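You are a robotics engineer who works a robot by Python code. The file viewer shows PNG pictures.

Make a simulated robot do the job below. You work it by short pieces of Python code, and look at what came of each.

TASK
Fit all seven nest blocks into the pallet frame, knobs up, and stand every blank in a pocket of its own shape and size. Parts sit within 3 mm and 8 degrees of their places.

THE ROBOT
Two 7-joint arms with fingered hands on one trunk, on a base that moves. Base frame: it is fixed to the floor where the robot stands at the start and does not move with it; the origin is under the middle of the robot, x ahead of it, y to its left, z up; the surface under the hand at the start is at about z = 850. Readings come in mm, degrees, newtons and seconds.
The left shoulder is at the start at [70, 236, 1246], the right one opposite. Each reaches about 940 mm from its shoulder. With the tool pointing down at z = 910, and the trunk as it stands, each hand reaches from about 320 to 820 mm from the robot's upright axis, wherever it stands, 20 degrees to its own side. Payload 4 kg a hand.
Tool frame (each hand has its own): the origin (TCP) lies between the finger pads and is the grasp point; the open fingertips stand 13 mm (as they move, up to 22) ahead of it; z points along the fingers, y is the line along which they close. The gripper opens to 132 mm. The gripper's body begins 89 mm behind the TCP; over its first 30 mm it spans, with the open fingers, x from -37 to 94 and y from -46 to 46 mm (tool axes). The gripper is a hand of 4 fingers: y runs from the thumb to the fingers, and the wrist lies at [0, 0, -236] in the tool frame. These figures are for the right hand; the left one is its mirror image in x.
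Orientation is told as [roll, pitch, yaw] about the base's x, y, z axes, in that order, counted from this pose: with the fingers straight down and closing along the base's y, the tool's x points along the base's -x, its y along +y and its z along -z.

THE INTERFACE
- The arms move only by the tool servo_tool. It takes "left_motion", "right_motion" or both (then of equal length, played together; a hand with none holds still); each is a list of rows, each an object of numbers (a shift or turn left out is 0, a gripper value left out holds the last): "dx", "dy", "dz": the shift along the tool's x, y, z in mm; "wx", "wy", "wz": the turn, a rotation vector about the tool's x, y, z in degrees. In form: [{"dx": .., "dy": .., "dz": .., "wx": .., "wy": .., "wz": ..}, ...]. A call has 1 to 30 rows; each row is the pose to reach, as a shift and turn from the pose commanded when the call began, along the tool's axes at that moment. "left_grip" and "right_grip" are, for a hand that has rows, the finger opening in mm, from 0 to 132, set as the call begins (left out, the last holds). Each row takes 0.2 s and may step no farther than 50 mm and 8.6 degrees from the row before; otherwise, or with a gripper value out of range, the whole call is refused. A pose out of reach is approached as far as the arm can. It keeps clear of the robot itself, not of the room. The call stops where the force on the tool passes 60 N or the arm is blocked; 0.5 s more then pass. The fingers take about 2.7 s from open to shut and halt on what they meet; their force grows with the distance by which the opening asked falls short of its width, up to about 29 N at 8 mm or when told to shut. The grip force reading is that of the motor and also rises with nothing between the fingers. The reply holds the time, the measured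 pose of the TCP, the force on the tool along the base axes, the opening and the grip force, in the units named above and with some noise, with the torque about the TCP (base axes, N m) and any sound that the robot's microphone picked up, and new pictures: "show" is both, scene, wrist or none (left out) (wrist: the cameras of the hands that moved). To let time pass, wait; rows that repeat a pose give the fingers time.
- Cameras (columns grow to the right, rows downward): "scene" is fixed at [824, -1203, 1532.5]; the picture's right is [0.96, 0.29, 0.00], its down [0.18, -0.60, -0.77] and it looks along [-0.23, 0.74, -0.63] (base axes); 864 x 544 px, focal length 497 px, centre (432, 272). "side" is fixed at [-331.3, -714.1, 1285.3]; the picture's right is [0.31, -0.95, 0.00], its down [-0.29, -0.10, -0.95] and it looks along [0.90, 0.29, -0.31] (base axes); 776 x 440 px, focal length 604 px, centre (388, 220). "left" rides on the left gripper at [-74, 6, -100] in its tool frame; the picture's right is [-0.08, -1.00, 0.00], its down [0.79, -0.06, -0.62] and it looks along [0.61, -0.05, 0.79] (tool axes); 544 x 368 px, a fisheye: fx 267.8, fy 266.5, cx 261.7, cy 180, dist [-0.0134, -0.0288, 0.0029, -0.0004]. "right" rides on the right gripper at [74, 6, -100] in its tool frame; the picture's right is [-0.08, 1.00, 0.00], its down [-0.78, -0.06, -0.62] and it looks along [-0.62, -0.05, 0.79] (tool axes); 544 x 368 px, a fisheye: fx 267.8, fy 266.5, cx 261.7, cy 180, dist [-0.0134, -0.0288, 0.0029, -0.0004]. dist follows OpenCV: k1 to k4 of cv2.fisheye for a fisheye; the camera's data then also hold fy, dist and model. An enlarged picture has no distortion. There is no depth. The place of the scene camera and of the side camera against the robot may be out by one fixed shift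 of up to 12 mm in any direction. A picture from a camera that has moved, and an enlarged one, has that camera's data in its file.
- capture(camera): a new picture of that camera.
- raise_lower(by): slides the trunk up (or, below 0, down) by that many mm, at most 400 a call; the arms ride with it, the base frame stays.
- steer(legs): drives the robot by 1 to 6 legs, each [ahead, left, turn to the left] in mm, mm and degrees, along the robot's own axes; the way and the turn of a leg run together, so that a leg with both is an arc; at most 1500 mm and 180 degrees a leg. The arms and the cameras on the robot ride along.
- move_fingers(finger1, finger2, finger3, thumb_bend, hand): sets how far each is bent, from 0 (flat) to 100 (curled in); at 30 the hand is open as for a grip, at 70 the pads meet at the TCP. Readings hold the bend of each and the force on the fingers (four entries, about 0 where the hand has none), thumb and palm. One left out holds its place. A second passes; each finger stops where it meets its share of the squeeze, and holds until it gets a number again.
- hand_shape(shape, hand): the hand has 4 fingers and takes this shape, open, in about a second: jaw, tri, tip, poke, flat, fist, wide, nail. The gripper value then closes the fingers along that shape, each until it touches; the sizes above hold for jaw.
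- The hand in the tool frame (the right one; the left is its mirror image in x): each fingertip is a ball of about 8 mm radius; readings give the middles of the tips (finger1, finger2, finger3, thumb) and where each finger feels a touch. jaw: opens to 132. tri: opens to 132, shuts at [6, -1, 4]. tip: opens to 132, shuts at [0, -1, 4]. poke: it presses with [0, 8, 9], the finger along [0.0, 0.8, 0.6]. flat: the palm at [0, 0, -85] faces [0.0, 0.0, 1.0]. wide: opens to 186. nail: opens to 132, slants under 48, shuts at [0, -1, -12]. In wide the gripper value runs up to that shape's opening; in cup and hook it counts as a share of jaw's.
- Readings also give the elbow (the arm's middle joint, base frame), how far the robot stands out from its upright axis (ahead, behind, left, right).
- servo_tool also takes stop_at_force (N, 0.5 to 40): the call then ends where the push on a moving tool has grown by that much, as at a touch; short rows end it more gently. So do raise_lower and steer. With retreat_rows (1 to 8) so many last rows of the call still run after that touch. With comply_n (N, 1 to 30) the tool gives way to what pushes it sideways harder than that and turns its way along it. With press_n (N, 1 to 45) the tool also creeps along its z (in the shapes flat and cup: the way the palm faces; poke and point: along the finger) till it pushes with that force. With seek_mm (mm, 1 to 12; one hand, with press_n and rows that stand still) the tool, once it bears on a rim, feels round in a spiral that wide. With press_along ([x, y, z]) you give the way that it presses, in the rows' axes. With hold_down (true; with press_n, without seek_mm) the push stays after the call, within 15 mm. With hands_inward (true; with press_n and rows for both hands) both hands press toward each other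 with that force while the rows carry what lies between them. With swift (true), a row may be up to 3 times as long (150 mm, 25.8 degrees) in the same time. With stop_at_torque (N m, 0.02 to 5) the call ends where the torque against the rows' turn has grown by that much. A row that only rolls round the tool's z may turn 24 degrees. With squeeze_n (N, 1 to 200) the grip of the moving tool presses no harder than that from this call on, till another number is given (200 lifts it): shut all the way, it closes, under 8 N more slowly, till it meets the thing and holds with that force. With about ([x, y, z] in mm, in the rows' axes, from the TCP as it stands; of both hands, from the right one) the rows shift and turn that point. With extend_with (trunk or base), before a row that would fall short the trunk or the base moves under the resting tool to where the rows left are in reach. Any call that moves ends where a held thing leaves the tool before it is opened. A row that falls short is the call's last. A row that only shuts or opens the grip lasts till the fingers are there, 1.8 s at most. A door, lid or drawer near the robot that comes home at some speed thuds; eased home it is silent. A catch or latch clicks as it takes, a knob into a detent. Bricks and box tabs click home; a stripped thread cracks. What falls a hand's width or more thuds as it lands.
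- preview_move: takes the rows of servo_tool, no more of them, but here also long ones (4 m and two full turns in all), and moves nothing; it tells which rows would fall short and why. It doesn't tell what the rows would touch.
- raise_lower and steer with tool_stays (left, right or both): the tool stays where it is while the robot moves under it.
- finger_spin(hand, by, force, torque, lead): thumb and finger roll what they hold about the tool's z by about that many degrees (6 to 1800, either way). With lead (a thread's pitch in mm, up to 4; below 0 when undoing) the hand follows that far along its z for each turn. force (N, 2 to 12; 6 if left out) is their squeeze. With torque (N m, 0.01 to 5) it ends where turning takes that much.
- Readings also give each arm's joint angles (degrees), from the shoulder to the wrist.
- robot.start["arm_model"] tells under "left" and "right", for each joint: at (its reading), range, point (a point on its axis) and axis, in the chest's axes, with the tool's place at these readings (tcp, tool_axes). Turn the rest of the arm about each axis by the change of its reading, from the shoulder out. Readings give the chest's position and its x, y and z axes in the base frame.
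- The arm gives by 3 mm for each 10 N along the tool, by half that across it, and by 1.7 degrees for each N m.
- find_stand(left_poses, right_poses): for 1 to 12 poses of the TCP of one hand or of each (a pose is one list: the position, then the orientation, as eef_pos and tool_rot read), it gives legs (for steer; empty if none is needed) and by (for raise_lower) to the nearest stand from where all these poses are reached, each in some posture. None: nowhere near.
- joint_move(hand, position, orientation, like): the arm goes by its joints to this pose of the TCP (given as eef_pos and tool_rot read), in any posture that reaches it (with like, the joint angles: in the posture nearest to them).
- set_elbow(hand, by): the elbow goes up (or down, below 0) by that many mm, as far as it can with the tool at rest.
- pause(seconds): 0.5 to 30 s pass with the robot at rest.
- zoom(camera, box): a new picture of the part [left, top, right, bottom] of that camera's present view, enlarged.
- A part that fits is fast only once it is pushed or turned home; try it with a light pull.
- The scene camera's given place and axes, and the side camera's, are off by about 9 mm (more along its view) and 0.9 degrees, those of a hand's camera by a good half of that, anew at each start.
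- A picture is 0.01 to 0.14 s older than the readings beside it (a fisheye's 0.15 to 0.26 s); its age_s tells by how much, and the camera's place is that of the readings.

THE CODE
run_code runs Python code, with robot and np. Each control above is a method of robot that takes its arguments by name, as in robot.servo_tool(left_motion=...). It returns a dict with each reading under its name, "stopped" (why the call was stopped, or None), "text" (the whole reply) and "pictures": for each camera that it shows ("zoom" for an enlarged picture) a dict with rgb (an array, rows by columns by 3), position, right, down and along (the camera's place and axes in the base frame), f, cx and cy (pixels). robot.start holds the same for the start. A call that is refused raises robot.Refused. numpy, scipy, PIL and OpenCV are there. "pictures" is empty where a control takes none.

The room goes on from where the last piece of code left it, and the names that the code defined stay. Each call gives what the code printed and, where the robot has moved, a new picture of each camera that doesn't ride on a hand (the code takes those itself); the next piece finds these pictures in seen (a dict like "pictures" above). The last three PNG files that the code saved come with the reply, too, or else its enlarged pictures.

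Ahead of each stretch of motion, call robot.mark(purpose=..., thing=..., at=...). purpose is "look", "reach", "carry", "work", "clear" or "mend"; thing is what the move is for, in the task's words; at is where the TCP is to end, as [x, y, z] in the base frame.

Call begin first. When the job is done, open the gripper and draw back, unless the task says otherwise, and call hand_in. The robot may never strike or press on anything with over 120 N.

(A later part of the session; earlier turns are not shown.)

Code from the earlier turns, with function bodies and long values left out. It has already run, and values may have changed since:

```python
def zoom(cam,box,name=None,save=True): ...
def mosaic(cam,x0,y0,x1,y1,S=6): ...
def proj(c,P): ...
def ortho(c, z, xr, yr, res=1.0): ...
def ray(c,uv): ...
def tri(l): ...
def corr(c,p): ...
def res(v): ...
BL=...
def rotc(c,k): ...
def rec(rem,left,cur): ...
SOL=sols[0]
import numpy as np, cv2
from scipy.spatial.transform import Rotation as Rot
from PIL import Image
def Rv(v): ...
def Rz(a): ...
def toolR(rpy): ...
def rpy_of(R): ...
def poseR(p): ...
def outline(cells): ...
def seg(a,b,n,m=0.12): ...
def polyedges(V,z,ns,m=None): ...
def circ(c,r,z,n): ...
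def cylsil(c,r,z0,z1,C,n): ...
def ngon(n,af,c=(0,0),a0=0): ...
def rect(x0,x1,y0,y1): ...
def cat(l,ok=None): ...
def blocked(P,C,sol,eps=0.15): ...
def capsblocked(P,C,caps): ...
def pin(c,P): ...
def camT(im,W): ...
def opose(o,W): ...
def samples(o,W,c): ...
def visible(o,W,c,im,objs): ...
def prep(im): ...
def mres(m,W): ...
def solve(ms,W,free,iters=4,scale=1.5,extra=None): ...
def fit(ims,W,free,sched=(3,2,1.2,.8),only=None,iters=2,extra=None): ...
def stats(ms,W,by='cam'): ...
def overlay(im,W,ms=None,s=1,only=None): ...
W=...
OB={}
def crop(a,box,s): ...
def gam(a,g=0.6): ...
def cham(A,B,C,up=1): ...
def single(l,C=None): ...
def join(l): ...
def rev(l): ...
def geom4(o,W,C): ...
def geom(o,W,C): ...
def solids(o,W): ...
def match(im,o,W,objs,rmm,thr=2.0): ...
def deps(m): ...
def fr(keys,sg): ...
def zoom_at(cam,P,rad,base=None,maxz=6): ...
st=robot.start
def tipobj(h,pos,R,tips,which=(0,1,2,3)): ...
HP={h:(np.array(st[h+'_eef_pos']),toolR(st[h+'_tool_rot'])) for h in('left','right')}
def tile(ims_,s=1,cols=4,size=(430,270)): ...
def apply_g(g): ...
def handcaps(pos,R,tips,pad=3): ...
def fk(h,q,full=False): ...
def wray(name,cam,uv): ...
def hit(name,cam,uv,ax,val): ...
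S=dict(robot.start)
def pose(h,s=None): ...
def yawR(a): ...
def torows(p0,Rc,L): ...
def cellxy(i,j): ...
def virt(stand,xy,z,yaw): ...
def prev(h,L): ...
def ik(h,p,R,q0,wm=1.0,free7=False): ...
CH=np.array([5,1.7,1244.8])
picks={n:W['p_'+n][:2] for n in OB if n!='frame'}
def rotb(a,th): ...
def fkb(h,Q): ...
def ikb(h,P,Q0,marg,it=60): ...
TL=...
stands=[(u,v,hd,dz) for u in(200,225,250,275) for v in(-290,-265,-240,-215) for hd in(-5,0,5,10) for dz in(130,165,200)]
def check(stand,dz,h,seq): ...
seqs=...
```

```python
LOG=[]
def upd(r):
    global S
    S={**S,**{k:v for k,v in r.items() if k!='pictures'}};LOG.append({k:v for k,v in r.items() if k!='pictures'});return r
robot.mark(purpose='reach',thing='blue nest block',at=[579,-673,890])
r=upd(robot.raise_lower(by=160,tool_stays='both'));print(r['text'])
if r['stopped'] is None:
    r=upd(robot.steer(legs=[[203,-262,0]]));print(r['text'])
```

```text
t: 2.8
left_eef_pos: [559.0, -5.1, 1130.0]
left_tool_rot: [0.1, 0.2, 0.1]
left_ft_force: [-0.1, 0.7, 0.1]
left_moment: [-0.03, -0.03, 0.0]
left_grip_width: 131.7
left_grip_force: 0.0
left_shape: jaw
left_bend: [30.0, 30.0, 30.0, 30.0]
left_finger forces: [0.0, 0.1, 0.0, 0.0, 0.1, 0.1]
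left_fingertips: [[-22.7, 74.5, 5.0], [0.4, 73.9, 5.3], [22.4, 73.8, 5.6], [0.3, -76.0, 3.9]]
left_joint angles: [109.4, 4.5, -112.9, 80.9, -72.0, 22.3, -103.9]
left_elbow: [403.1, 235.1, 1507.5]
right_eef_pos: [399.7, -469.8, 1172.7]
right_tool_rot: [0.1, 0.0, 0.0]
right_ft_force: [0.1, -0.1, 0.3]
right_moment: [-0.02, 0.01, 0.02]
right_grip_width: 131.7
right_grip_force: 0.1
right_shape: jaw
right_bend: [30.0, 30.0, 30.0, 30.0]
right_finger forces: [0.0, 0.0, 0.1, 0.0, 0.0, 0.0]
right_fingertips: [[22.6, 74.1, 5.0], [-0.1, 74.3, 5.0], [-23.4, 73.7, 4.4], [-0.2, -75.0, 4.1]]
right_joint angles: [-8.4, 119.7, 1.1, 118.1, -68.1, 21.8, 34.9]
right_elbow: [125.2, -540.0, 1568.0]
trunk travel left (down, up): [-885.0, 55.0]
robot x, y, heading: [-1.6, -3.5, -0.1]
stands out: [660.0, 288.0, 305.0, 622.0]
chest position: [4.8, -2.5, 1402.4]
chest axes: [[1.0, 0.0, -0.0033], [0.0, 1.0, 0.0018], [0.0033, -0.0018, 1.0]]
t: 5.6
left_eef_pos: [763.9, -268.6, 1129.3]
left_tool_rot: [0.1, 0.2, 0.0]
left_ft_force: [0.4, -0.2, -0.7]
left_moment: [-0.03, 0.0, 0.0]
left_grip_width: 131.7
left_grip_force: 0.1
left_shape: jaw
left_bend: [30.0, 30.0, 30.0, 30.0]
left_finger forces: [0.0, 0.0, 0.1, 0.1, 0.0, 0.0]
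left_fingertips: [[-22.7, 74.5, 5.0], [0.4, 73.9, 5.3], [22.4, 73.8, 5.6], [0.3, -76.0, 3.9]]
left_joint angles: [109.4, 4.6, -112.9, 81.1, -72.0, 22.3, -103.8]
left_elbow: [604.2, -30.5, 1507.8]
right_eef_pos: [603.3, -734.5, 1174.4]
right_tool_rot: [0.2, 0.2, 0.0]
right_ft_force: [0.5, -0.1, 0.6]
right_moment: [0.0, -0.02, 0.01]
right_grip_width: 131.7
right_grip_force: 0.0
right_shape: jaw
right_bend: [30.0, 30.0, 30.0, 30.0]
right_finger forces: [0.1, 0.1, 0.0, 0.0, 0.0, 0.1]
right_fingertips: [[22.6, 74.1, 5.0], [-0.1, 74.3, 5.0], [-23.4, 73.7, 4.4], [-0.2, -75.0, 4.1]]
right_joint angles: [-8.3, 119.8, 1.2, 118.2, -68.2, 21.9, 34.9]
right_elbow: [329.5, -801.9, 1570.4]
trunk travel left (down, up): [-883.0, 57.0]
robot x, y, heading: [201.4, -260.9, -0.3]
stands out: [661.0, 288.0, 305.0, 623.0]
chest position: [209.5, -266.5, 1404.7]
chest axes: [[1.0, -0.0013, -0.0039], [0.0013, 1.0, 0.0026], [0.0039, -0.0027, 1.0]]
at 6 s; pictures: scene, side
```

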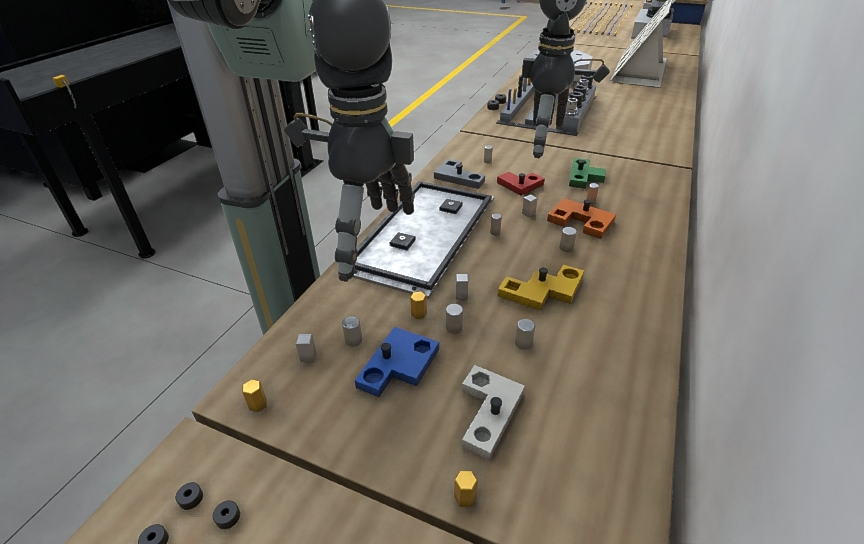

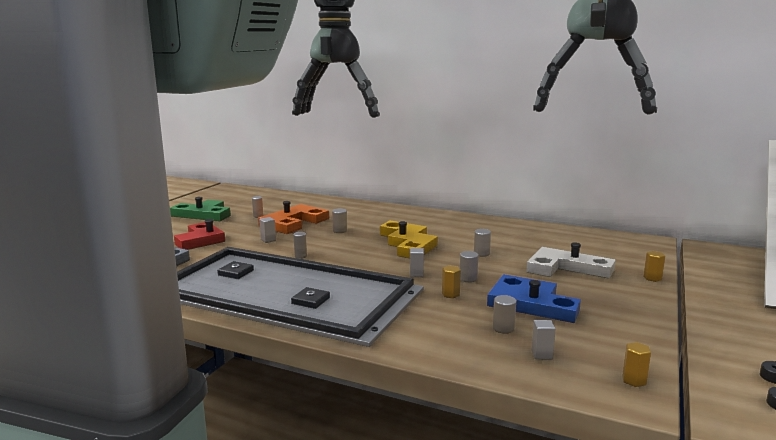

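```python
def tipsof(h): return np.array(S[h+'_fingertips'],float)
def allcaps(pad=3):
    caps=[]
    for h in('left','right'):
        p,R=pose(h);caps+=handcaps(p,R,tipsof(h),pad)+[(p+R@[0,0,-125],p+R@[0,0,-240],50+pad),(p+R@[0,0,-100],p+R@[(80 if h=='right' else -80),6,-110],22)]
    b=np.array(S['robot x, y, heading']);caps.append((np.array([b[0]-120,b[1],700]),np.array([b[0]-120,b[1],1300]),135))
    return caps
def handviews(h,pts,rad,key):
    base=robot.capture(camera=h)['pictures'][h];W[key]=np.zeros(6);l=[];caps=allcaps()
    for P in pts:
        pic=zoom_at(h,np.array(P,float),rad,base)
        if pic is not None:l.append(dict(cam=h,pic=pic,objs=list(OB.values()),caps=caps,adj=key,pivot=pose(h)[0]))
    return l
V={}
for h,pts in(('left',[[530,-150,865],[480,-350,865],[700,-180,880],[640,-510,870],[560,10,870]]),('right',[[640,-510,870],[800,-420,870],[780,-700,870],[770,-860,870],[600,-680,870]])):
    V[h]=handviews(h,pts,85,'b_'+h)
    ms,sd=fit(V[h],W,{'b_'+h:(np.zeros(6),np.array([5,5,5,1,1,1]))},(9,7,5,4,3,2,1.2,.8))
    print(h,W['b_'+h],sd,stats(ms,W))
```

```text
left [0. 0. 0. 0. 0. 0.] {'b_left': array([5., 5., 5., 1., 1., 1.])} {}
right [0. 0. 0. 0. 0. 0.] {'b_right': array([5., 5., 5., 1., 1., 1.])} {}
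at 6 s; pictures: 142_zoom.png, 143_zoom.png, 144_zoom.png
```

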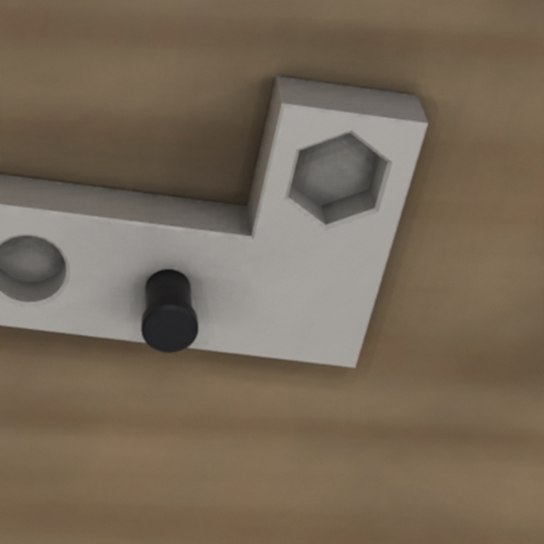

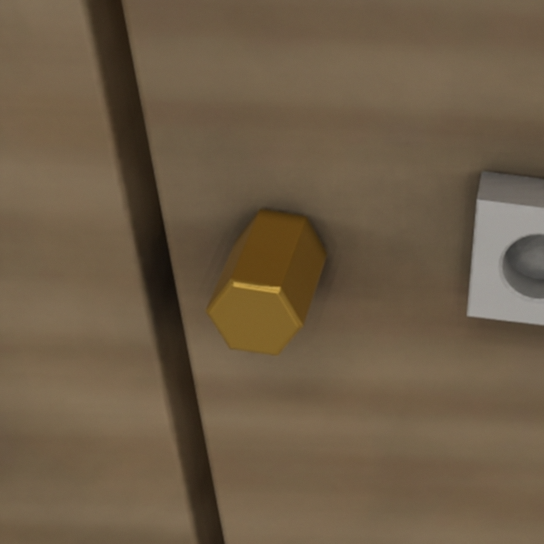

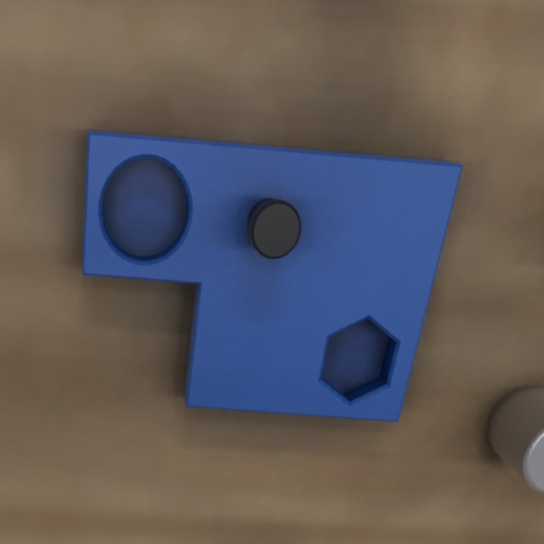

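```python
def allcaps(cam=None,pad=3):
    caps=[]
    for h in('left','right'):
        p,R=pose(h);caps+=handcaps(p,R,tipsof(h),pad)+[(p+R@[0,0,-125],p+R@[0,0,-240],(50 if cam!=h else 42)+pad)]
        if cam!=h:caps+=[(p+R@[0,0,-100],p+R@[(80 if h=='right' else -80),6,-110],22)]
    b=np.array(S['robot x, y, heading']);caps.append((np.array([b[0]-120,b[1],700]),np.array([b[0]-120,b[1],1300]),135))
    return caps
def handviews(h,pts,rad,key):
    base=robot.capture(camera=h)['pictures'][h];W[key]=np.zeros(6);l=[];caps=allcaps(h)
    for P in pts:
        pic=zoom_at(h,np.array(P,float),rad,base)
        if pic is not None:l.append(dict(cam=h,pic=pic,objs=list(OB.values()),caps=caps,adj=key,pivot=pose(h)[0]))
    return l
for h in V:
    for i in V[h]:i['caps']=allcaps(h)
    ms,sd=fit(V[h],W,{'b_'+h:(np.zeros(6),np.array([5,5,5,1,1,1]))},(9,7,5,4,3,2,1.2,.8))
    print(h,W['b_'+h],sd,stats(ms,W))
```

```text
left [-0.33  0.28 -0.49  0.    0.1  -0.08] {'b_left': array([0.09, 0.18, 0.11, 0.02, 0.02, 0.02])} {'left': '734/913 med 0.11'}
right [ 2.35  0.96 -0.04 -0.11  0.16 -0.01] {'b_right': array([0.35, 0.27, 0.2 , 0.05, 0.07, 0.01])} {'right': '581/846 med 0.13'}
at 6 s; pictures: none, as the robot has not moved
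```

```python
print(V['right'][0]['pic']['position'],V['left'][0]['pic']['position'])
robot.mark(purpose='reach',thing='blue nest block',at=[579,-673,890])
r=upd(robot.hand_shape(shape='tip',hand='right'));print('\n'.join(l for l in r['text'].split('\n') if not l.startswith('left')))
p=zoom('side',[490,0,720,130],'a1');p=zoom('scene',[260,90,480,300],'a2')
Image.fromarray(robot.capture(camera='right')['pictures']['right']['rgb']).save('a3.png')
```

```text
[ 527.7 -728.1 1274. ] [ 837.9 -262.6 1229. ]
t: 6.5
right_eef_pos: [602.2, -732.7, 1175.5]
right_tool_rot: [0.1, 0.1, 0.0]
right_ft_force: [0.7, -0.3, -0.2]
right_moment: [0.02, 0.03, 0.04]
right_grip_width: 131.8
right_grip_force: 0.0
right_shape: tip
right_bend: [5.0, 30.0, 5.0, 27.0]
right_finger forces: [0.0, 0.0, 0.0, 0.0, 0.1, 0.1]
right_fingertips: [[22.8, 98.8, -9.1], [-0.1, 74.3, 5.0], [-23.3, 98.5, -9.2], [-0.2, -75.6, 3.4]]
right_joint angles: [-8.3, 119.8, 1.2, 118.2, -68.2, 21.9, 34.9]
right_elbow: [329.5, -801.9, 1570.4]
trunk travel left (down, up): [-883.0, 57.0]
robot x, y, heading: [201.4, -260.8, -0.3]
stands out: [660.0, 288.0, 306.0, 622.0]
chest position: [208.5, -265.5, 1403.8]
chest axes: [[1.0, -0.0012, -0.0031], [0.0012, 1.0, 0.0016], [0.0031, -0.0016, 1.0]]
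at 7 s; pictures: scene, side, a1.png, a2.png, a3.png
```

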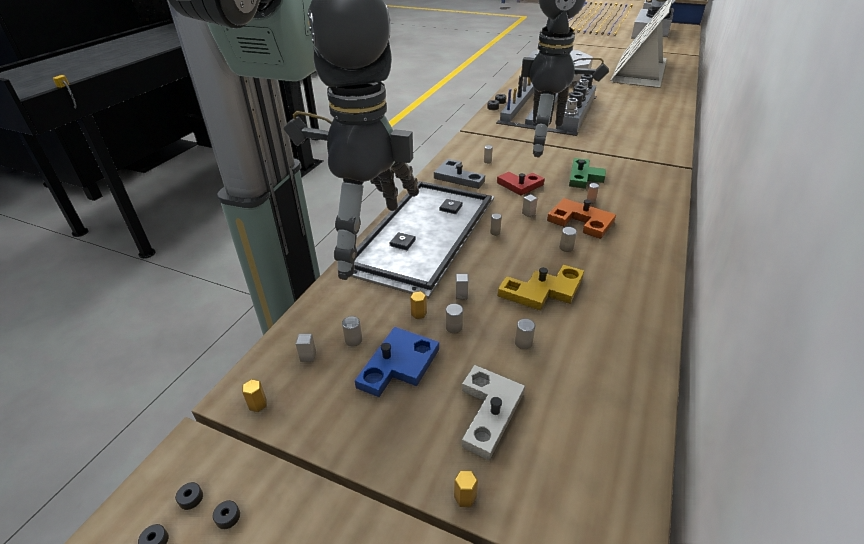

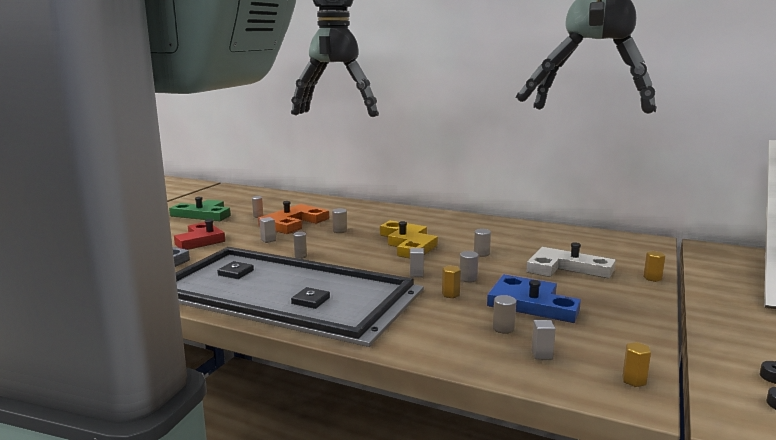

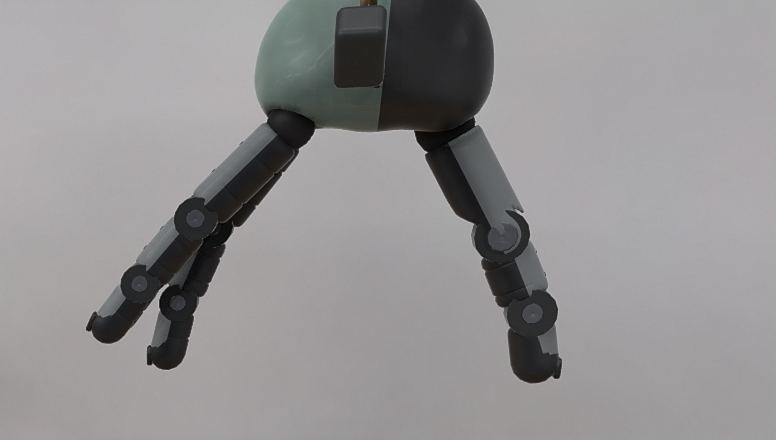

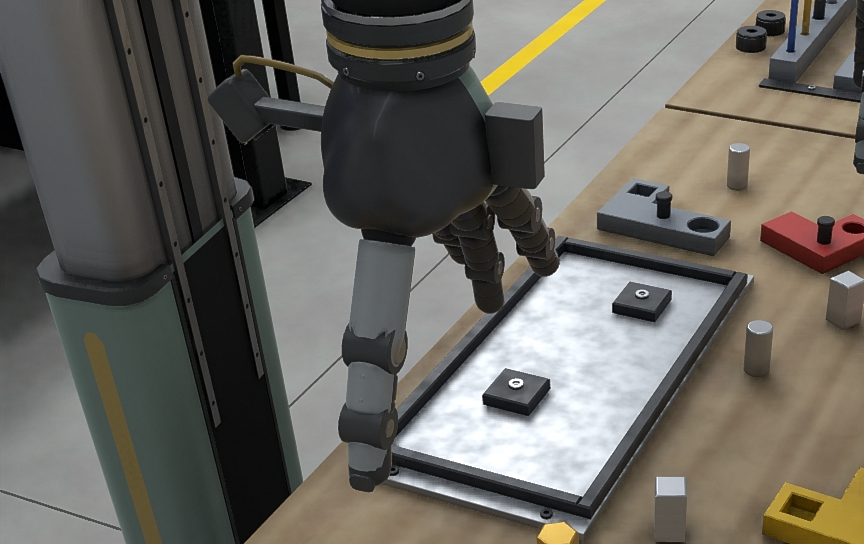

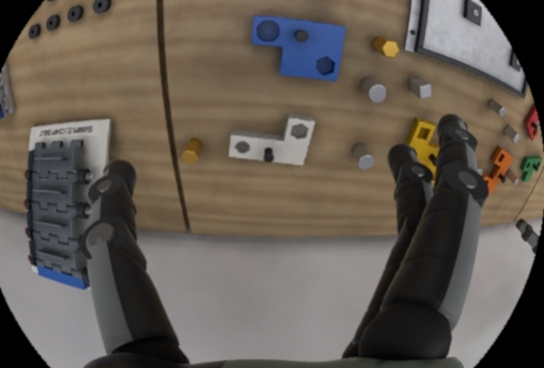

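```python
PKA={'L':839,'S':475,'Q':608,'H':665}
def com(n):
    b=BL[n];m=0;s=np.zeros(2)
    for c in b['cells']:
        w=45.6**2*21.8-(PKA[b['pk'][c]]*14 if c in b['pk'] else 0)+(4500 if c==(0,0) else 0);m+=w;s+=w*46*np.array(c)
    return s/m
def wrap(a): return (a+180)%360-180
def chest(): return np.array(S['chest position']),np.array(S['chest axes']).T
def armq(h,p,yaw,q0=None):
    c,A=chest();q,e=ik(h,A.T@(np.array(p,float)-c),A.T@yawR(0),np.array([95,35,-110,100,-60,5,0.]) if q0 is None else q0)
    q[6]=q[6]+(yaw if h=='left' else -yaw);return q,e
def handpts(w,zt=9.):
    """spheres (tool frame) of the hand in shape tip at opening w"""
    P=[]
    def cap(a,b,r0,r1):
        for s in np.linspace(0,1,12):P.append([*(np.array(a)*(1-s)+np.array(b)*s),r0*(1-s)+r1*s])
    for x in(-23,23):cap([x,98.7,-9],[x,35,-85],10,12)
    cap([0,w/2+8,zt],[0,w/2+8+12,zt-24],9.5,12);cap([0,w/2+20,zt-24],[0,w/2+32,zt-50],12,12.5)
    cap([0,-w/2-9.5,zt-1],[0,-w/2-9.5-12,zt-25],11,13);cap([0,-w/2-21.5,zt-25],[0,-w/2-32,zt-50],13,14)
    return np.array(P)
def posts(skip=(),poses=None):
    l=[]
    for n,o in OB.items():
        if n in skip or o['kind']=='frame':continue
        p=(poses or {}).get(n,W[o['pose']]);z=W['z0'][0]+p[2]
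        if o['kind']=='block':l.append((n,p[0],p[1],9,z+46.8))
        else:l.append((n,p[0],p[1],{'S':12,'L':16,'Q':17,'H':15.6}[o['t']],z+48))
    return l
def clearance(p,yaw,w,pl):
    H=handpts(w);Q=np.array(p)+H[:,:3]@yawR(yaw).T;best=(99,None)
    for n,x,y,r,z in pl:
        d=(np.hypot(np.maximum(np.hypot(Q[:,0]-x,Q[:,1]-y)-r,0),np.maximum(Q[:,2]-z,0))-H[:,3]).min()
        if d<best[0]:best=(round(d,1),n)
    return best
GOAL={}
for n,(k,o,_) in SOL.items():GOAL[n]=np.r_[cellxy(*o),W['frm'][3],0,0,W['p_frame'][5]+90*k]
done=[]
for h,n in[('right','blue'),('right','white'),('right','yellow'),('left','green'),('left','orange'),('left','gray'),('left','red')]:
    c=com(n);p=W['p_'+n];ph=np.degrees(np.arctan2(c[1],c[0]))+p[5];d=wrap(GOAL[n][5]-p[5])
    qa=armq(h,[*p[:2],890],0)[0];qb=armq(h,[*GOAL[n][:2],898],0)[0];sg=1 if h=='left' else -1
    print(n,c,round(ph),round(d),np.round(qa),np.round(qb))
    for y0 in wrap(ph-90)%180+np.array([-180,0,180]):
        for dd in(d,d-360*np.sign(d)):
            a,b=qa[6]+sg*y0,qb[6]+sg*(y0+dd)
            if abs(dd)<200 and max(abs(a),abs(b))<172:print('   yaw %.0f -> %.0f q7 %.0f %.0f'%(y0,y0+dd,a,b),clearance([*p[:2],890],y0,34,posts(done+[n])),clearance([*GOAL[n][:2],898],y0+dd,34,posts([n],{m:GOAL[m] for m in done})))
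    done.append(n)
```

```text
blue [17.81 10.46] 22 2 [ 58.  74. -91. 108. -62. -17.  30.] [  75.  -16. -116.   98.  -70.  -17.  114.]
   yaw 112 -> 114 q7 -83 0 (np.float64(15.7), 'q2') (99, None)
white [-9.75 11.56] 118 -174 [  75.   46. -104.   54.  -63.    5.   11.] [  77.   18. -126.  131.  -66.  -35.  109.]
   yaw -152 -> 34 q7 163 76 (np.float64(28.1), 'h2') (99, None)
   yaw 28 -> 214 q7 -17 -104 (np.float64(62.9), 'c6') (99, None)
yellow [  9.18 -10.59] -60 -175 [  79.   13. -111.   58.  -64.    2.   48.] [  80.   -1. -120.  111.  -65.  -19.  110.]
   yaw 30 -> 214 q7 18 -105 (np.float64(62.4), 'c4') (np.float64(43.6), 'blue')
   yaw 210 -> 34 q7 -162 75 (np.float64(52.9), 'c6') (np.float64(-7.0), 'blue')
green [12.28 -0.72] -3 173 [  76.   27. -112.   34.  -63.   15. -167.] [  82.    9. -118.  103.  -63.  -14.  -88.]
   yaw 267 -> 80 q7 100 -7 (np.float64(92.7), 'c2') (np.float64(0.3), 'yellow')
orange [ -0.71 -15.36] -111 -78 [  78.    2. -127.   28.  -59.   26. -142.] [  80.   -6. -117.   99.  -66.  -14.  -76.]
   yaw 159 -> 81 q7 16 5 (np.float64(20.1), 'c4') (np.float64(9.8), 'white')
gray [-13.49  10.23] 133 93 [  66.   60. -105.  123.  -65.  -29. -123.] [  78.  -12. -114.   83.  -68.  -10.  -84.]
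   yaw 43 -> 136 q7 -79 52 (np.float64(89.2), 'c1') (np.float64(46.8), 'orange')
red [13.29 15.58] 105 118 [  77.   43. -109.   92.  -63.  -10. -132.] [  80.   33. -115.  111.  -64.  -19. -105.]
   yaw 15 -> 133 q7 -117 28 (np.float64(49.9), 'q1') (np.float64(39.3), 'blue')
at 7 s; pictures: none, as the robot has not moved
```

```python
c,A=chest();tgt=np.array([*W['p_blue'][:2],1010.]);q0=np.array(S['right_joint angles'])
for seed in([95,55,-115,105,-70,5,0.],[80,60,-105,105,-70,5,0.]):
    q1,e=ik('right',A.T@(tgt-c),A.T@yawR(112),np.array(seed[:6]+[-70]),wm=.3);print(q1,e)
for s in np.linspace(0,1,9):
    p,R,pts,_=fk('right',q0+(q1-q0)*s,True);print(np.round(A@p+c),np.round(A@R[:,2],2),np.round(A@pts[3]+c))
```

```text
[  88.8    80.49 -104.75  120.56  -76.29   -8.19  -72.96] 0.0001793362719677848
[  88.8    80.49 -104.75  120.56  -76.29   -8.19  -72.96] 0.00017934042300375998
[ 599. -731. 1177.] [ 0. -0. -1.] [ 330. -800. 1571.]
[ 576. -761. 1158.] [ 0.03  0.02 -1.  ] [ 295. -817. 1546.]
[ 558. -771. 1130.] [ 0.04  0.05 -1.  ] [ 272. -830. 1514.]
[ 547. -764. 1099.] [ 0.04  0.08 -1.  ] [ 262. -839. 1479.]
[ 544. -745. 1068.] [ 0.03  0.12 -0.99] [ 265. -845. 1445.]
[ 548. -720. 1042.] [ 0.02  0.13 -0.99] [ 280. -847. 1417.]
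[ 556. -696. 1023.] [ 0.01  0.12 -0.99] [ 303. -847. 1397.]
[ 567. -679. 1013.] [-0.    0.08 -1.  ] [ 331. -843. 1390.]
[ 579. -673. 1010.] [-0. -0. -1.] [ 361. -837. 1394.]
at 7 s; pictures: none, as the robot has not moved
```

```python
def show(r,h,keys=('eef_pos','tool_rot','ft_force','moment','grip_width','grip_force','finger forces','fingertips','joint angles')):
    print('t',r.get('t'),'stopped:',r['stopped'],*['| %s %s'%(k,r.get(h+'_'+k)) for k in keys])
    known=('t:','left_','right_','trunk travel','robot x','stands out','chest ')
    ex=[l for l in r['text'].split('\n') if not l.startswith(known) or 'touch' in l]
    if ex:print('  ',ex)
robot.mark(purpose='reach',thing='blue nest block',at=[579,-673,890])
r=upd(robot.joint_move(hand='right',position=[float(v) for v in tgt],orientation=[0,0,112],like=[float(v) for v in q1]));show(r,'right')
print(S['chest position'],S['left_eef_pos'])
```

```text
t 11.4 stopped: None | eef_pos [579.3, -673.7, 1009.3] | tool_rot [-0.3, -0.1, 111.9] | ft_force [-0.3, -0.5, 0.0] | moment [-0.02, 0.0, 0.0] | grip_width 131.7 | grip_force 0.0 | finger forces [0.1, 0.1, 0.1, 0.0, 0.0, 0.0] | fingertips [[23.1, 102.1, -12.2], [-0.1, 74.3, 5.0], [-22.6, 101.9, -12.3], [-0.2, -75.6, 3.4]] | joint angles [85.0, 81.2, -100.3, 121.5, -77.0, -8.7, -72.7]
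[208.7, -265.8, 1404.2] [763.1, -267.9, 1129.4]
at 11 s; pictures: scene, side
```

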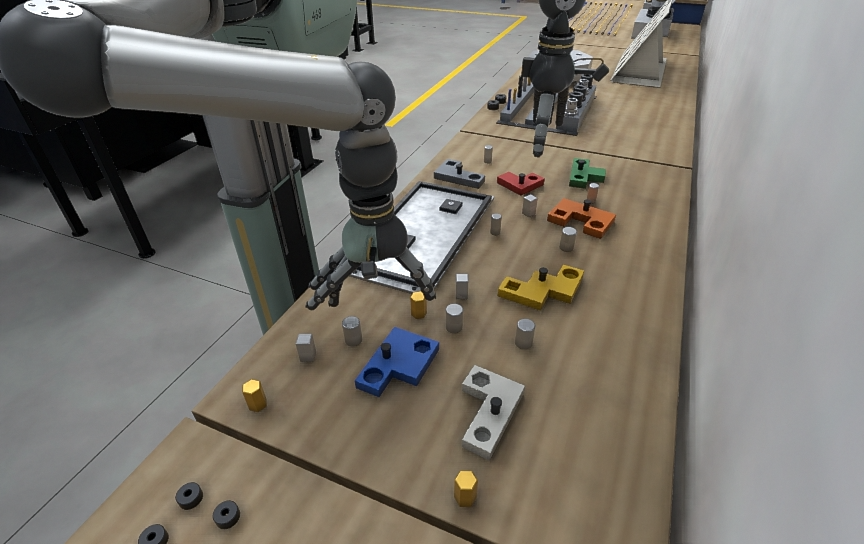

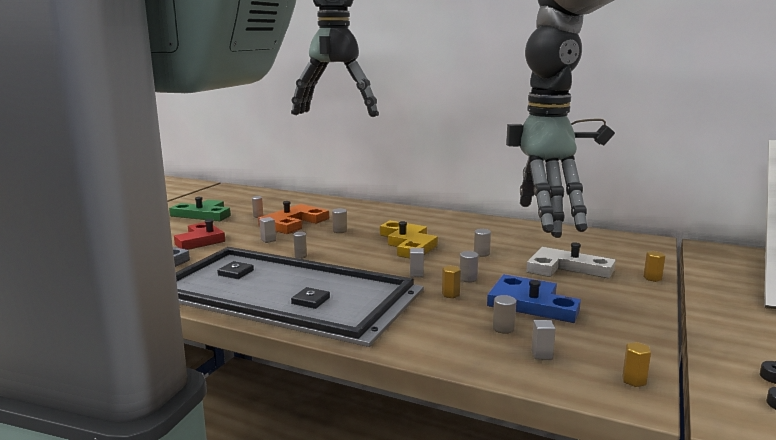

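```python
CMD={'right':(tgt.copy(),yawR(112)),'left':pose('left')}
def move(paths,grip={},**kw):
    n=max(len(v) for v in paths.values());a={}
    for h,L in paths.items():
        L=list(L)+[L[-1]]*(n-len(L));a[h+'_motion']=torows(*CMD[h],L)
    for h,g in grip.items():a[h+'_grip']=float(g)
    r=upd(robot.servo_tool(**a,**kw))
    for h,L in paths.items():CMD[h]=(np.array(L[-1][0],float),L[-1][1]) if r['stopped'] is None else pose(h)
    return r
def ease(n):
    t=np.arange(1,n+1)/n;return .35*t+.65*(t*t*(3-2*t))
def line(a,b,n,e=True):
    (p0,Ra),(p1,Rb)=a,b;w=Rot.from_matrix(Rb@Ra.T).as_rotvec(degrees=True)
    return [(p0+(np.array(p1)-p0)*s,Rv(w*s)@Ra) for s in(ease(n) if e else np.arange(1,n+1)/n)]
Lr=line(CMD['right'],(np.array([*W['p_blue'][:2],916.]),yawR(112)),11)
Ll=line(CMD['left'],(np.array([*W['p_red'][:2],1020.]),yawR(15)),11)
print(prev('right',Lr).split('\n')[0],prev('left',Ll).split('\n')[0])
robot.mark(purpose='reach',thing='blue nest block',at=[579,-673,916])
r=move({'right':Lr,'left':Ll},{'right':34});show(r,'right');show(r,'left')
P=np.array([*W['p_blue'][:2],900])
ims=[dict(cam=c,pic=zoom_at(c,P,60),objs=list(OB.values()),caps=allcaps(c)) for c in('scene','side')]+handviews('right',[P],70,'b_right')
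for k,i in enumerate(ims):Image.fromarray(gam(overlay(i,W))).save('a%d.png'%k)
```

```text
every row is in reach every row is in reach
t 14.3 stopped: None | eef_pos [577.8, -672.5, 917.9] | tool_rot [-0.3, -0.1, 111.9] | ft_force [-0.3, 0.0, 0.7] | moment [0.03, -0.02, 0.02] | grip_width 33.8 | grip_force 0.1 | finger forces [0.0, 0.1, 0.0, 0.0, 0.0, 0.1] | fingertips [[22.5, 103.4, -12.4], [0.2, 25.0, 4.8], [-23.3, 103.2, -11.8], [-0.2, -26.8, 2.9]] | joint angles [77.3, 76.1, -109.2, 113.0, -61.2, -14.8, -78.4]
   ["left joints allow a turn about the tool's z of: [70.0, -280.0]", "right joints allow a turn about the tool's z of: [250.0, -90.0]"]
t 14.3 stopped: None | eef_pos [706.0, -0.2, 1018.6] | tool_rot [0.1, 0.2, 15.2] | ft_force [-0.1, 0.6, -0.2] | moment [0.07, 0.02, -0.01] | grip_width 131.7 | grip_force 0.0 | finger forces [0.0, 0.0, 0.0, 0.0, 0.0, 0.0] | fingertips [[-22.7, 74.5, 5.0], [0.4, 73.9, 5.3], [22.4, 73.8, 5.6], [0.3, -76.0, 3.9]] | joint angles [106.3, 43.7, -126.5, 106.4, -62.9, 4.5, -104.9]
   ["left joints allow a turn about the tool's z of: [70.0, -280.0]", "right joints allow a turn about the tool's z of: [250.0, -90.0]"]
at 14 s; pictures: scene, side, a0.png, a1.png, a2.png
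```

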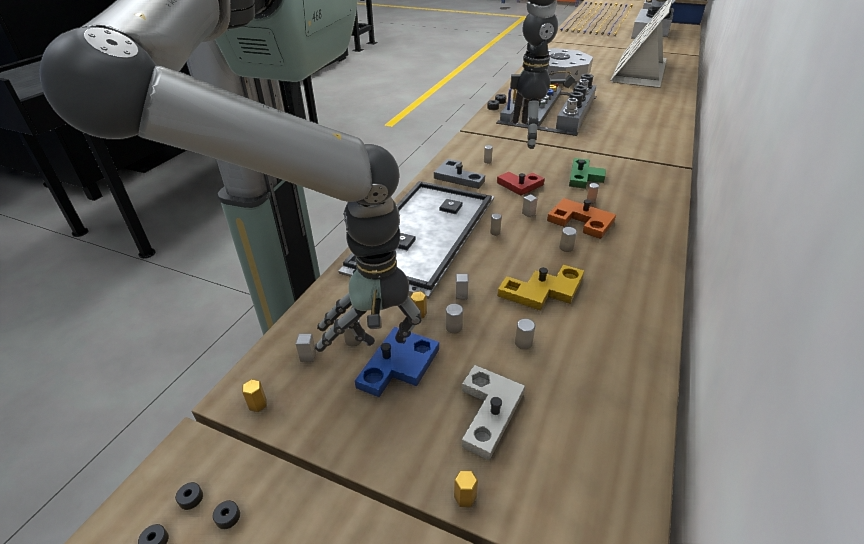

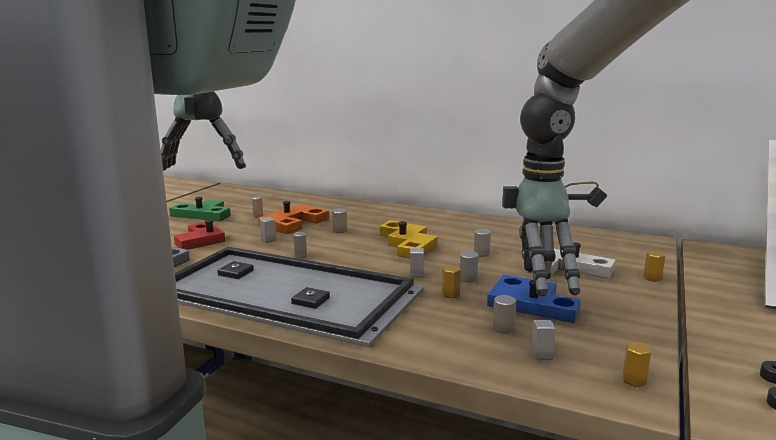

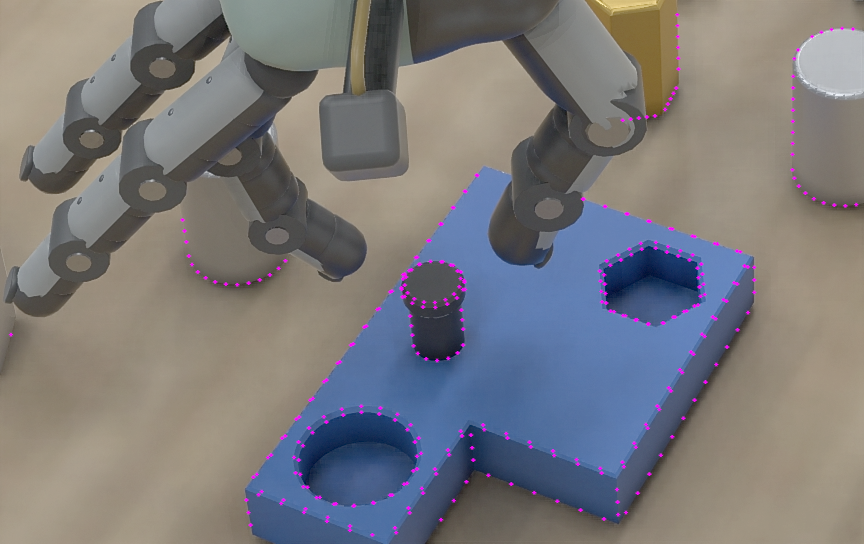

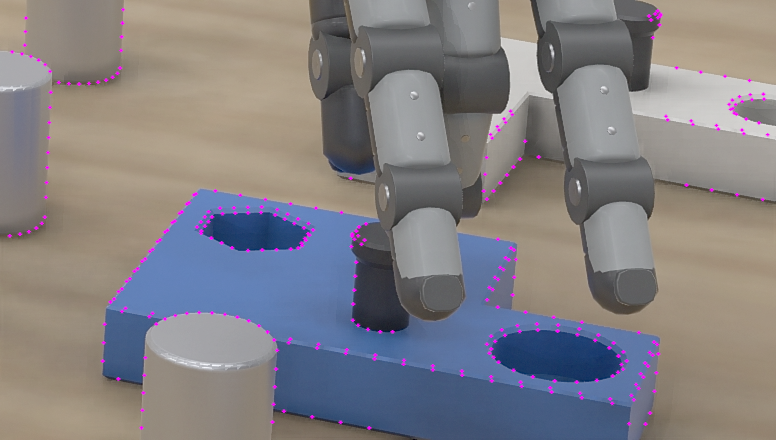

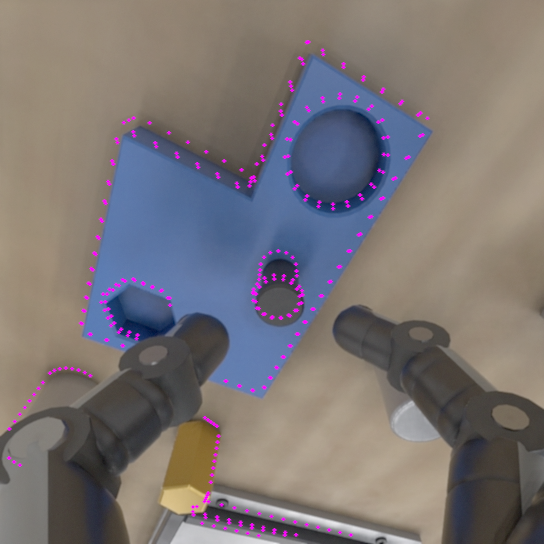

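```python
ms,sd=fit(ims[2:],W,{'b_right':(np.zeros(6),np.array([5,5,5,1,1,1]))},(6,5,4,3,2,1.2,.8))
print(W['b_right'],sd,stats(ms,W))
MOUNT={}
for h in('left','right'):
    p=st['pictures'][h];pos,R=HP[h];MOUNT[h]=(R.T@(p['position']-pos),R.T@np.c_[p['right'],p['down'],p['along']])
print(MOUNT)
def tool_from_pic(h,pic):
    Rc=np.c_[pic['right'],pic['down'],pic['along']];R=Rc@np.linalg.inv(MOUNT[h][1]);R=Rot.from_matrix(R).as_matrix();return pic['position']-R@MOUNT[h][0],R
p,R=tool_from_pic('right',ims[2]['pic']);print(p,rpy_of(R),ims[2]['pic']['age_s'])
for k in range(3):
    r=robot.capture(camera='right');p,R=tool_from_pic('right',r['pictures']['right']);print(r.get('t'),p,rpy_of(R),r['pictures']['right']['age_s'],r['text'][:200])
```

```text
[ 1.45 -2.4  -1.52  0.03 -0.2   0.07] {'b_right': array([0.14, 0.07, 0.18, 0.07, 0.14, 0.05])} {'right': '226/319 med 0.10'}
{'left': (array([ -72.33,    5.97, -100.83]), array([[-0.08,  0.78,  0.62],
       [-1.  , -0.06, -0.05],
       [ 0.  , -0.62,  0.79]])), 'right': (array([  74.42,    6.5 , -101.23]), array([[-0.08, -0.79, -0.61],
       [ 1.  , -0.06, -0.05],
       [-0.  , -0.61,  0.79]]))}
[ 576.46 -669.84  917.07] [ -0.18  -0.21 111.87] 0.201
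None [ 576.46 -669.84  917.07] [ -0.18  -0.21 111.87] 0.201 taken
None [ 576.46 -669.84  917.07] [ -0.18  -0.21 111.87] 0.201 taken
None [ 576.46 -669.84  917.07] [ -0.18  -0.21 111.87] 0.201 taken
at 14 s; pictures: none, as the robot has not moved
```

```python
def handcaps(pos,R,tips,pad=3):
    caps=[]
    for k,t in enumerate(tips):
        t=np.array(t,float);s=1 if k<3 else -1;b=np.array([t[0]*.9,30*s,-90])
        L=np.linalg.norm(b-t);bulge=min(30,0.5*np.sqrt(max((114 if k<3 else 108)**2-L**2,0)));d=(t-b)/L;nrm=np.array([0,d[2],-d[1]])*s
        m1=b+(t-b)*.42+nrm*bulge*.8;m2=b+(t-b)*.78+nrm*bulge*.55
        caps+=[(pos+R@t,pos+R@m2,(8.5 if k<3 else 10)+pad),(pos+R@m2,pos+R@m1,12+pad),(pos+R@m1,pos+R@b,13+pad)]
    return caps
def vtool(h,im):
    p,R=tool_from_pic(h,im['pic']);e=W[im['adj']];Q=Rv(e[3:]);return im['pivot']+Q@(p-im['pivot'])+e[:3],Q@R
def opos(n):
    p=W['p_'+n];return p[:3]+[0,0,W['z0'][0]]
def montage(ims,name='a0.png',only=None):
    l=[]
    for i in ims:
        a=gam(overlay(i,W,only=only),.7);l.append(cv2.resize(a,(int(a.shape[1]*544/a.shape[0]),544)))
    rows=[];cur=[]
    for a in l:
        if sum(b.shape[1] for b in cur)+a.shape[1]>1830:rows.append(cur);cur=[]
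        cur.append(a)
    rows.append(cur);rows=[np.hstack(r_) for r_ in rows];w=max(r_.shape[1] for r_ in rows)
    Image.fromarray(np.vstack([np.pad(r_,((0,0),(0,w-r_.shape[1]),(0,0))) for r_ in rows])).save(name)
def seed_adj(h,ims,key):
    # start from the mean of the commanded pose (plus last known offset) and the reading
    pp,Rp=tool_from_pic(h,ims[0]['pic']);pr,Rr=pose(h)
    W[key][:3]=(pr+pp)/2-pp
def locate(h,P,rad=70,extra_pts=()):
    ims=handviews(h,[P,*extra_pts],rad,'b_'+h);seed_adj(h,ims,'b_'+h)
    ms,sd=fit(ims,W,{'b_'+h:(W['b_'+h].copy(),np.array([1.5,1.5,1.5,.15,.15,.15]))},(5,4,3,2,1.2,.8))
    p,R=vtool(h,ims[0]);print('visual TCP',p,rpy_of(R),'minus cmd',p-CMD[h][0],stats(ms,W));return p,R,ims
pv,Rv_=vtool('right',ims[2]);OFF={'right':pv-CMD['right'][0],'left':np.zeros(3)};print(OFF)
ZK=21.8+13.5+4.3
g=opos('blue')+[0,0,ZK]
robot.mark(purpose='reach',thing='blue nest block',at=[float(v) for v in g])
r=move({'right':line(CMD['right'],(g-OFF['right'],Rv([.2,.15,0])@yawR(112)),4)});show(r,'right')
pv,Rv_,ims=locate('right',g,60);print('error',pv-g)
montage(ims+[dict(cam=c,pic=zoom_at(c,g,50),objs=list(OB.values()),caps=allcaps(c)) for c in('scene',)])
```

```text
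{'right': array([-1.22,  1.05, -0.45]), 'left': array([0., 0., 0.])}
t 15.4 stopped: None | eef_pos [580.6, -672.5, 890.5] | tool_rot [-0.2, -0.2, 111.9] | ft_force [-0.1, 0.1, -0.4] | moment [0.02, 0.03, 0.01] | grip_width 33.8 | grip_force 0.1 | finger forces [0.1, 0.1, 0.0, 0.0, 0.1, 0.1] | fingertips [[22.5, 103.4, -12.4], [0.2, 25.0, 4.8], [-23.3, 103.2, -11.8], [-0.2, -26.8, 2.9]] | joint angles [74.0, 73.6, -110.1, 109.2, -57.1, -15.2, -80.2]
   ["right joints allow a turn about the tool's z of: [250.0, -90.0]"]
visual TCP [ 580.8  -673.23  891.89] [ -0.12  -0.21 111.89] minus cmd [0.45 1.11 2.54] {'right': '238/286 med 0.10'}
error [1.67 0.06 2.99]
at 15 s; pictures: scene, side, a0.png
```

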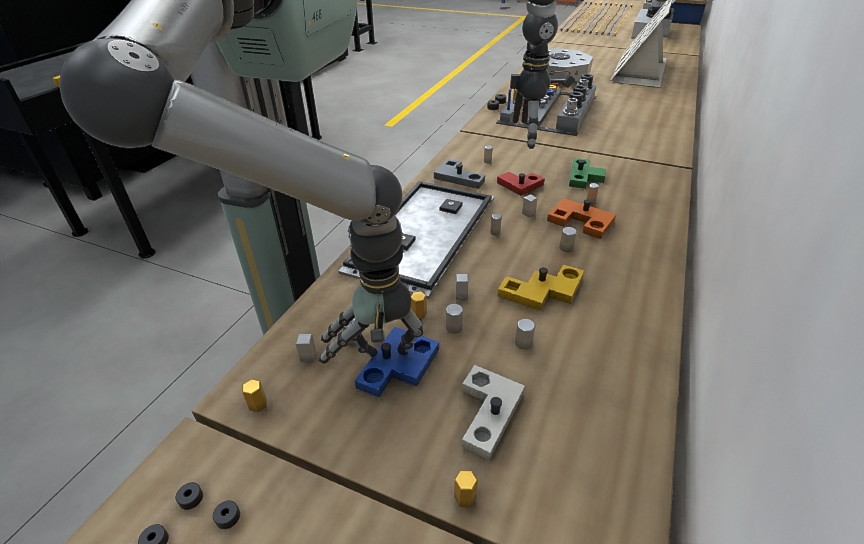

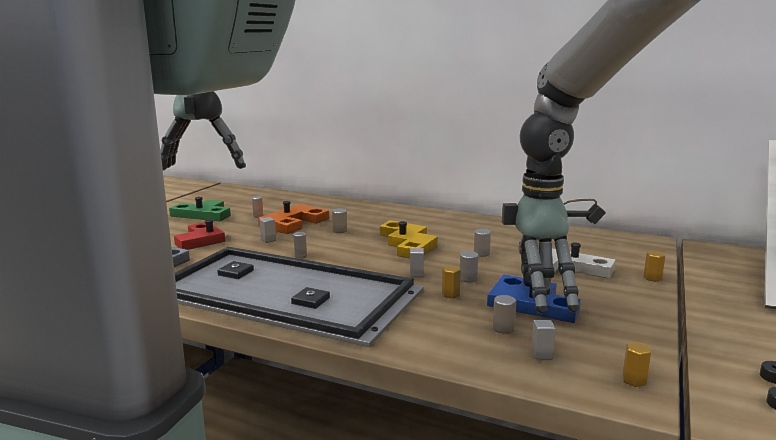

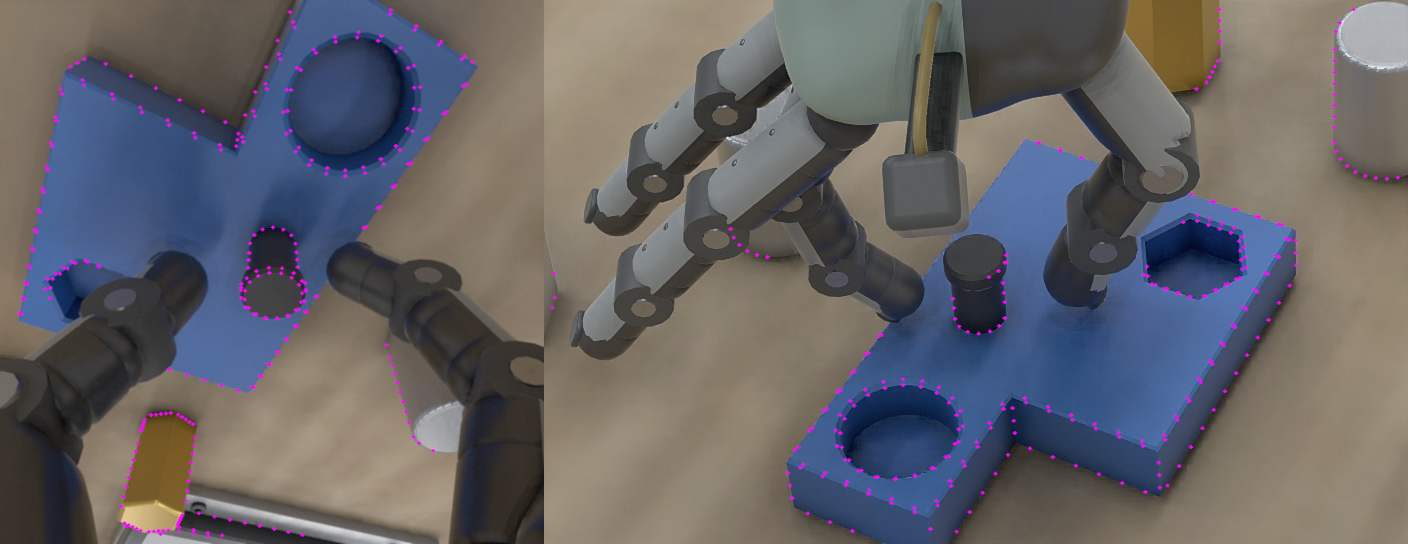

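```python
print(tool_from_pic('right',ims[0]['pic'])[0])
pv,Rv_,ims=locate('right',g,60);print('error',pv-g,tool_from_pic('right',ims[0]['pic'])[0],ims[0]['pic']['age_s'])
def tipfit(h,pv,Rt,cams_=('scene','side')):
    T=tipsof(h);o=dict(name='tips',kind='tips',tips=[(pv+Rt@T[1],Rt@np.array([0,-.7,.7]),0),(pv+Rt@T[3],Rt@np.array([0,.4,.9]),1)])
    return o
o=tipfit('right',pv,Rv_)
l=[dict(cam=c,pic=zoom_at(c,g,40),objs=[o]) for c in('scene',)]+[{**ims[0],'objs':[o],'caps':None}]
montage(l)
```

```text
[ 579.57 -671.06  888.44]
visual TCP [ 580.8  -673.23  891.89] [ -0.12  -0.21 111.89] minus cmd [0.45 1.1  2.54] {'right': '236/286 med 0.10'}
error [1.67 0.06 2.99] [ 579.57 -671.06  888.44] 0.195
at 15 s; pictures: a0.png
```

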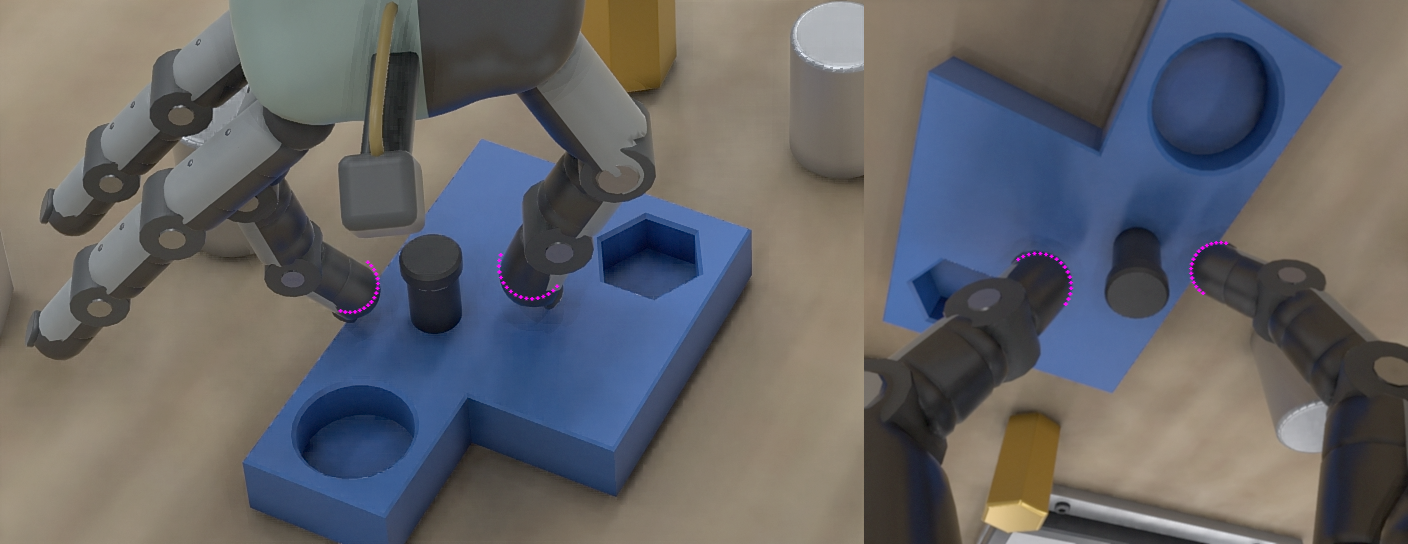

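```python
robot.mark(purpose='reach',thing='blue nest block',at=[float(v) for v in g])
tp=(CMD['right'][0]+[-1.0,0,-.3],CMD['right'][1])
r=move({'right':[tp,tp]},{'right':0});show(r,'right');print(r['text'])
```

```text
t 16.3 stopped: None | eef_pos [580.4, -672.6, 890.8] | tool_rot [-0.2, -0.2, 111.9] | ft_force [-0.8, -0.2, 0.4] | moment [0.02, 0.0, 0.0] | grip_width 16.7 | grip_force 0.0 | finger forces [0.0, 0.5, 0.1, 0.0, 0.0, 0.0] | fingertips [[22.5, 103.4, -12.4], [-0.3, 15.4, 5.5], [-23.3, 103.2, -11.8], [-0.1, -19.3, 3.0]] | joint angles [74.0, 73.6, -110.1, 109.2, -57.1, -15.3, -80.2]
   ['right_touch: [-, [-0.4, 9.1, 4.2], -, -]', "right joints allow a turn about the tool's z of: [250.0, -90.0]"]
t: 16.3
left_eef_pos: [705.4, 0.6, 1019.6]
left_tool_rot: [0.0, 0.2, 15.2]
left_ft_force: [0.6, 0.9, 0.9]
left_moment: [-0.03, -0.01, 0.02]
left_grip_width: 131.7
left_grip_force: 0.0
left_shape: jaw
left_bend: [30.0, 30.0, 30.0, 30.0]
left_finger forces: [0.1, 0.0, 0.1, 0.0, 0.1, 0.0]
left_fingertips: [[-22.7, 74.5, 5.0], [0.4, 73.9, 5.3], [22.4, 73.8, 5.6], [0.3, -76.0, 3.9]]
left_joint angles: [106.4, 43.7, -126.5, 106.5, -63.0, 4.5, -104.8]
left_elbow: [538.7, 192.3, 1458.2]
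right_eef_pos: [580.4, -672.6, 890.8]
right_tool_rot: [-0.2, -0.2, 111.9]
right_ft_force: [-0.8, -0.2, 0.4]
right_moment: [0.02, 0.0, 0.0]
right_grip_width: 16.7
right_grip_force: 0.0
right_shape: tip
right_bend: [1.0, 65.0, 1.0, 64.0]
right_finger forces: [0.0, 0.5, 0.1, 0.0, 0.0, 0.0]
right_fingertips: [[22.5, 103.4, -12.4], [-0.3, 15.4, 5.5], [-23.3, 103.2, -11.8], [-0.1, -19.3, 3.0]]
right_touch: [-, [-0.4, 9.1, 4.2], -, -]
right_joint angles: [74.0, 73.6, -110.1, 109.2, -57.1, -15.3, -80.2]
right_elbow: [394.4, -823.4, 1356.8]
right joints allow a turn about the tool's z of: [250.0, -90.0]
trunk travel left (down, up): [-883.0, 57.0]
robot x, y, heading: [201.4, -260.8, -0.3]
stands out: [599.0, 288.0, 540.0, 635.0]
chest position: [207.9, -264.4, 1402.6]
chest axes: [[1.0, -0.0012, -0.0031], [0.0012, 1.0, 0.0006], [0.0031, -0.0006, 1.0]]
at 16 s; pictures: scene, side
```

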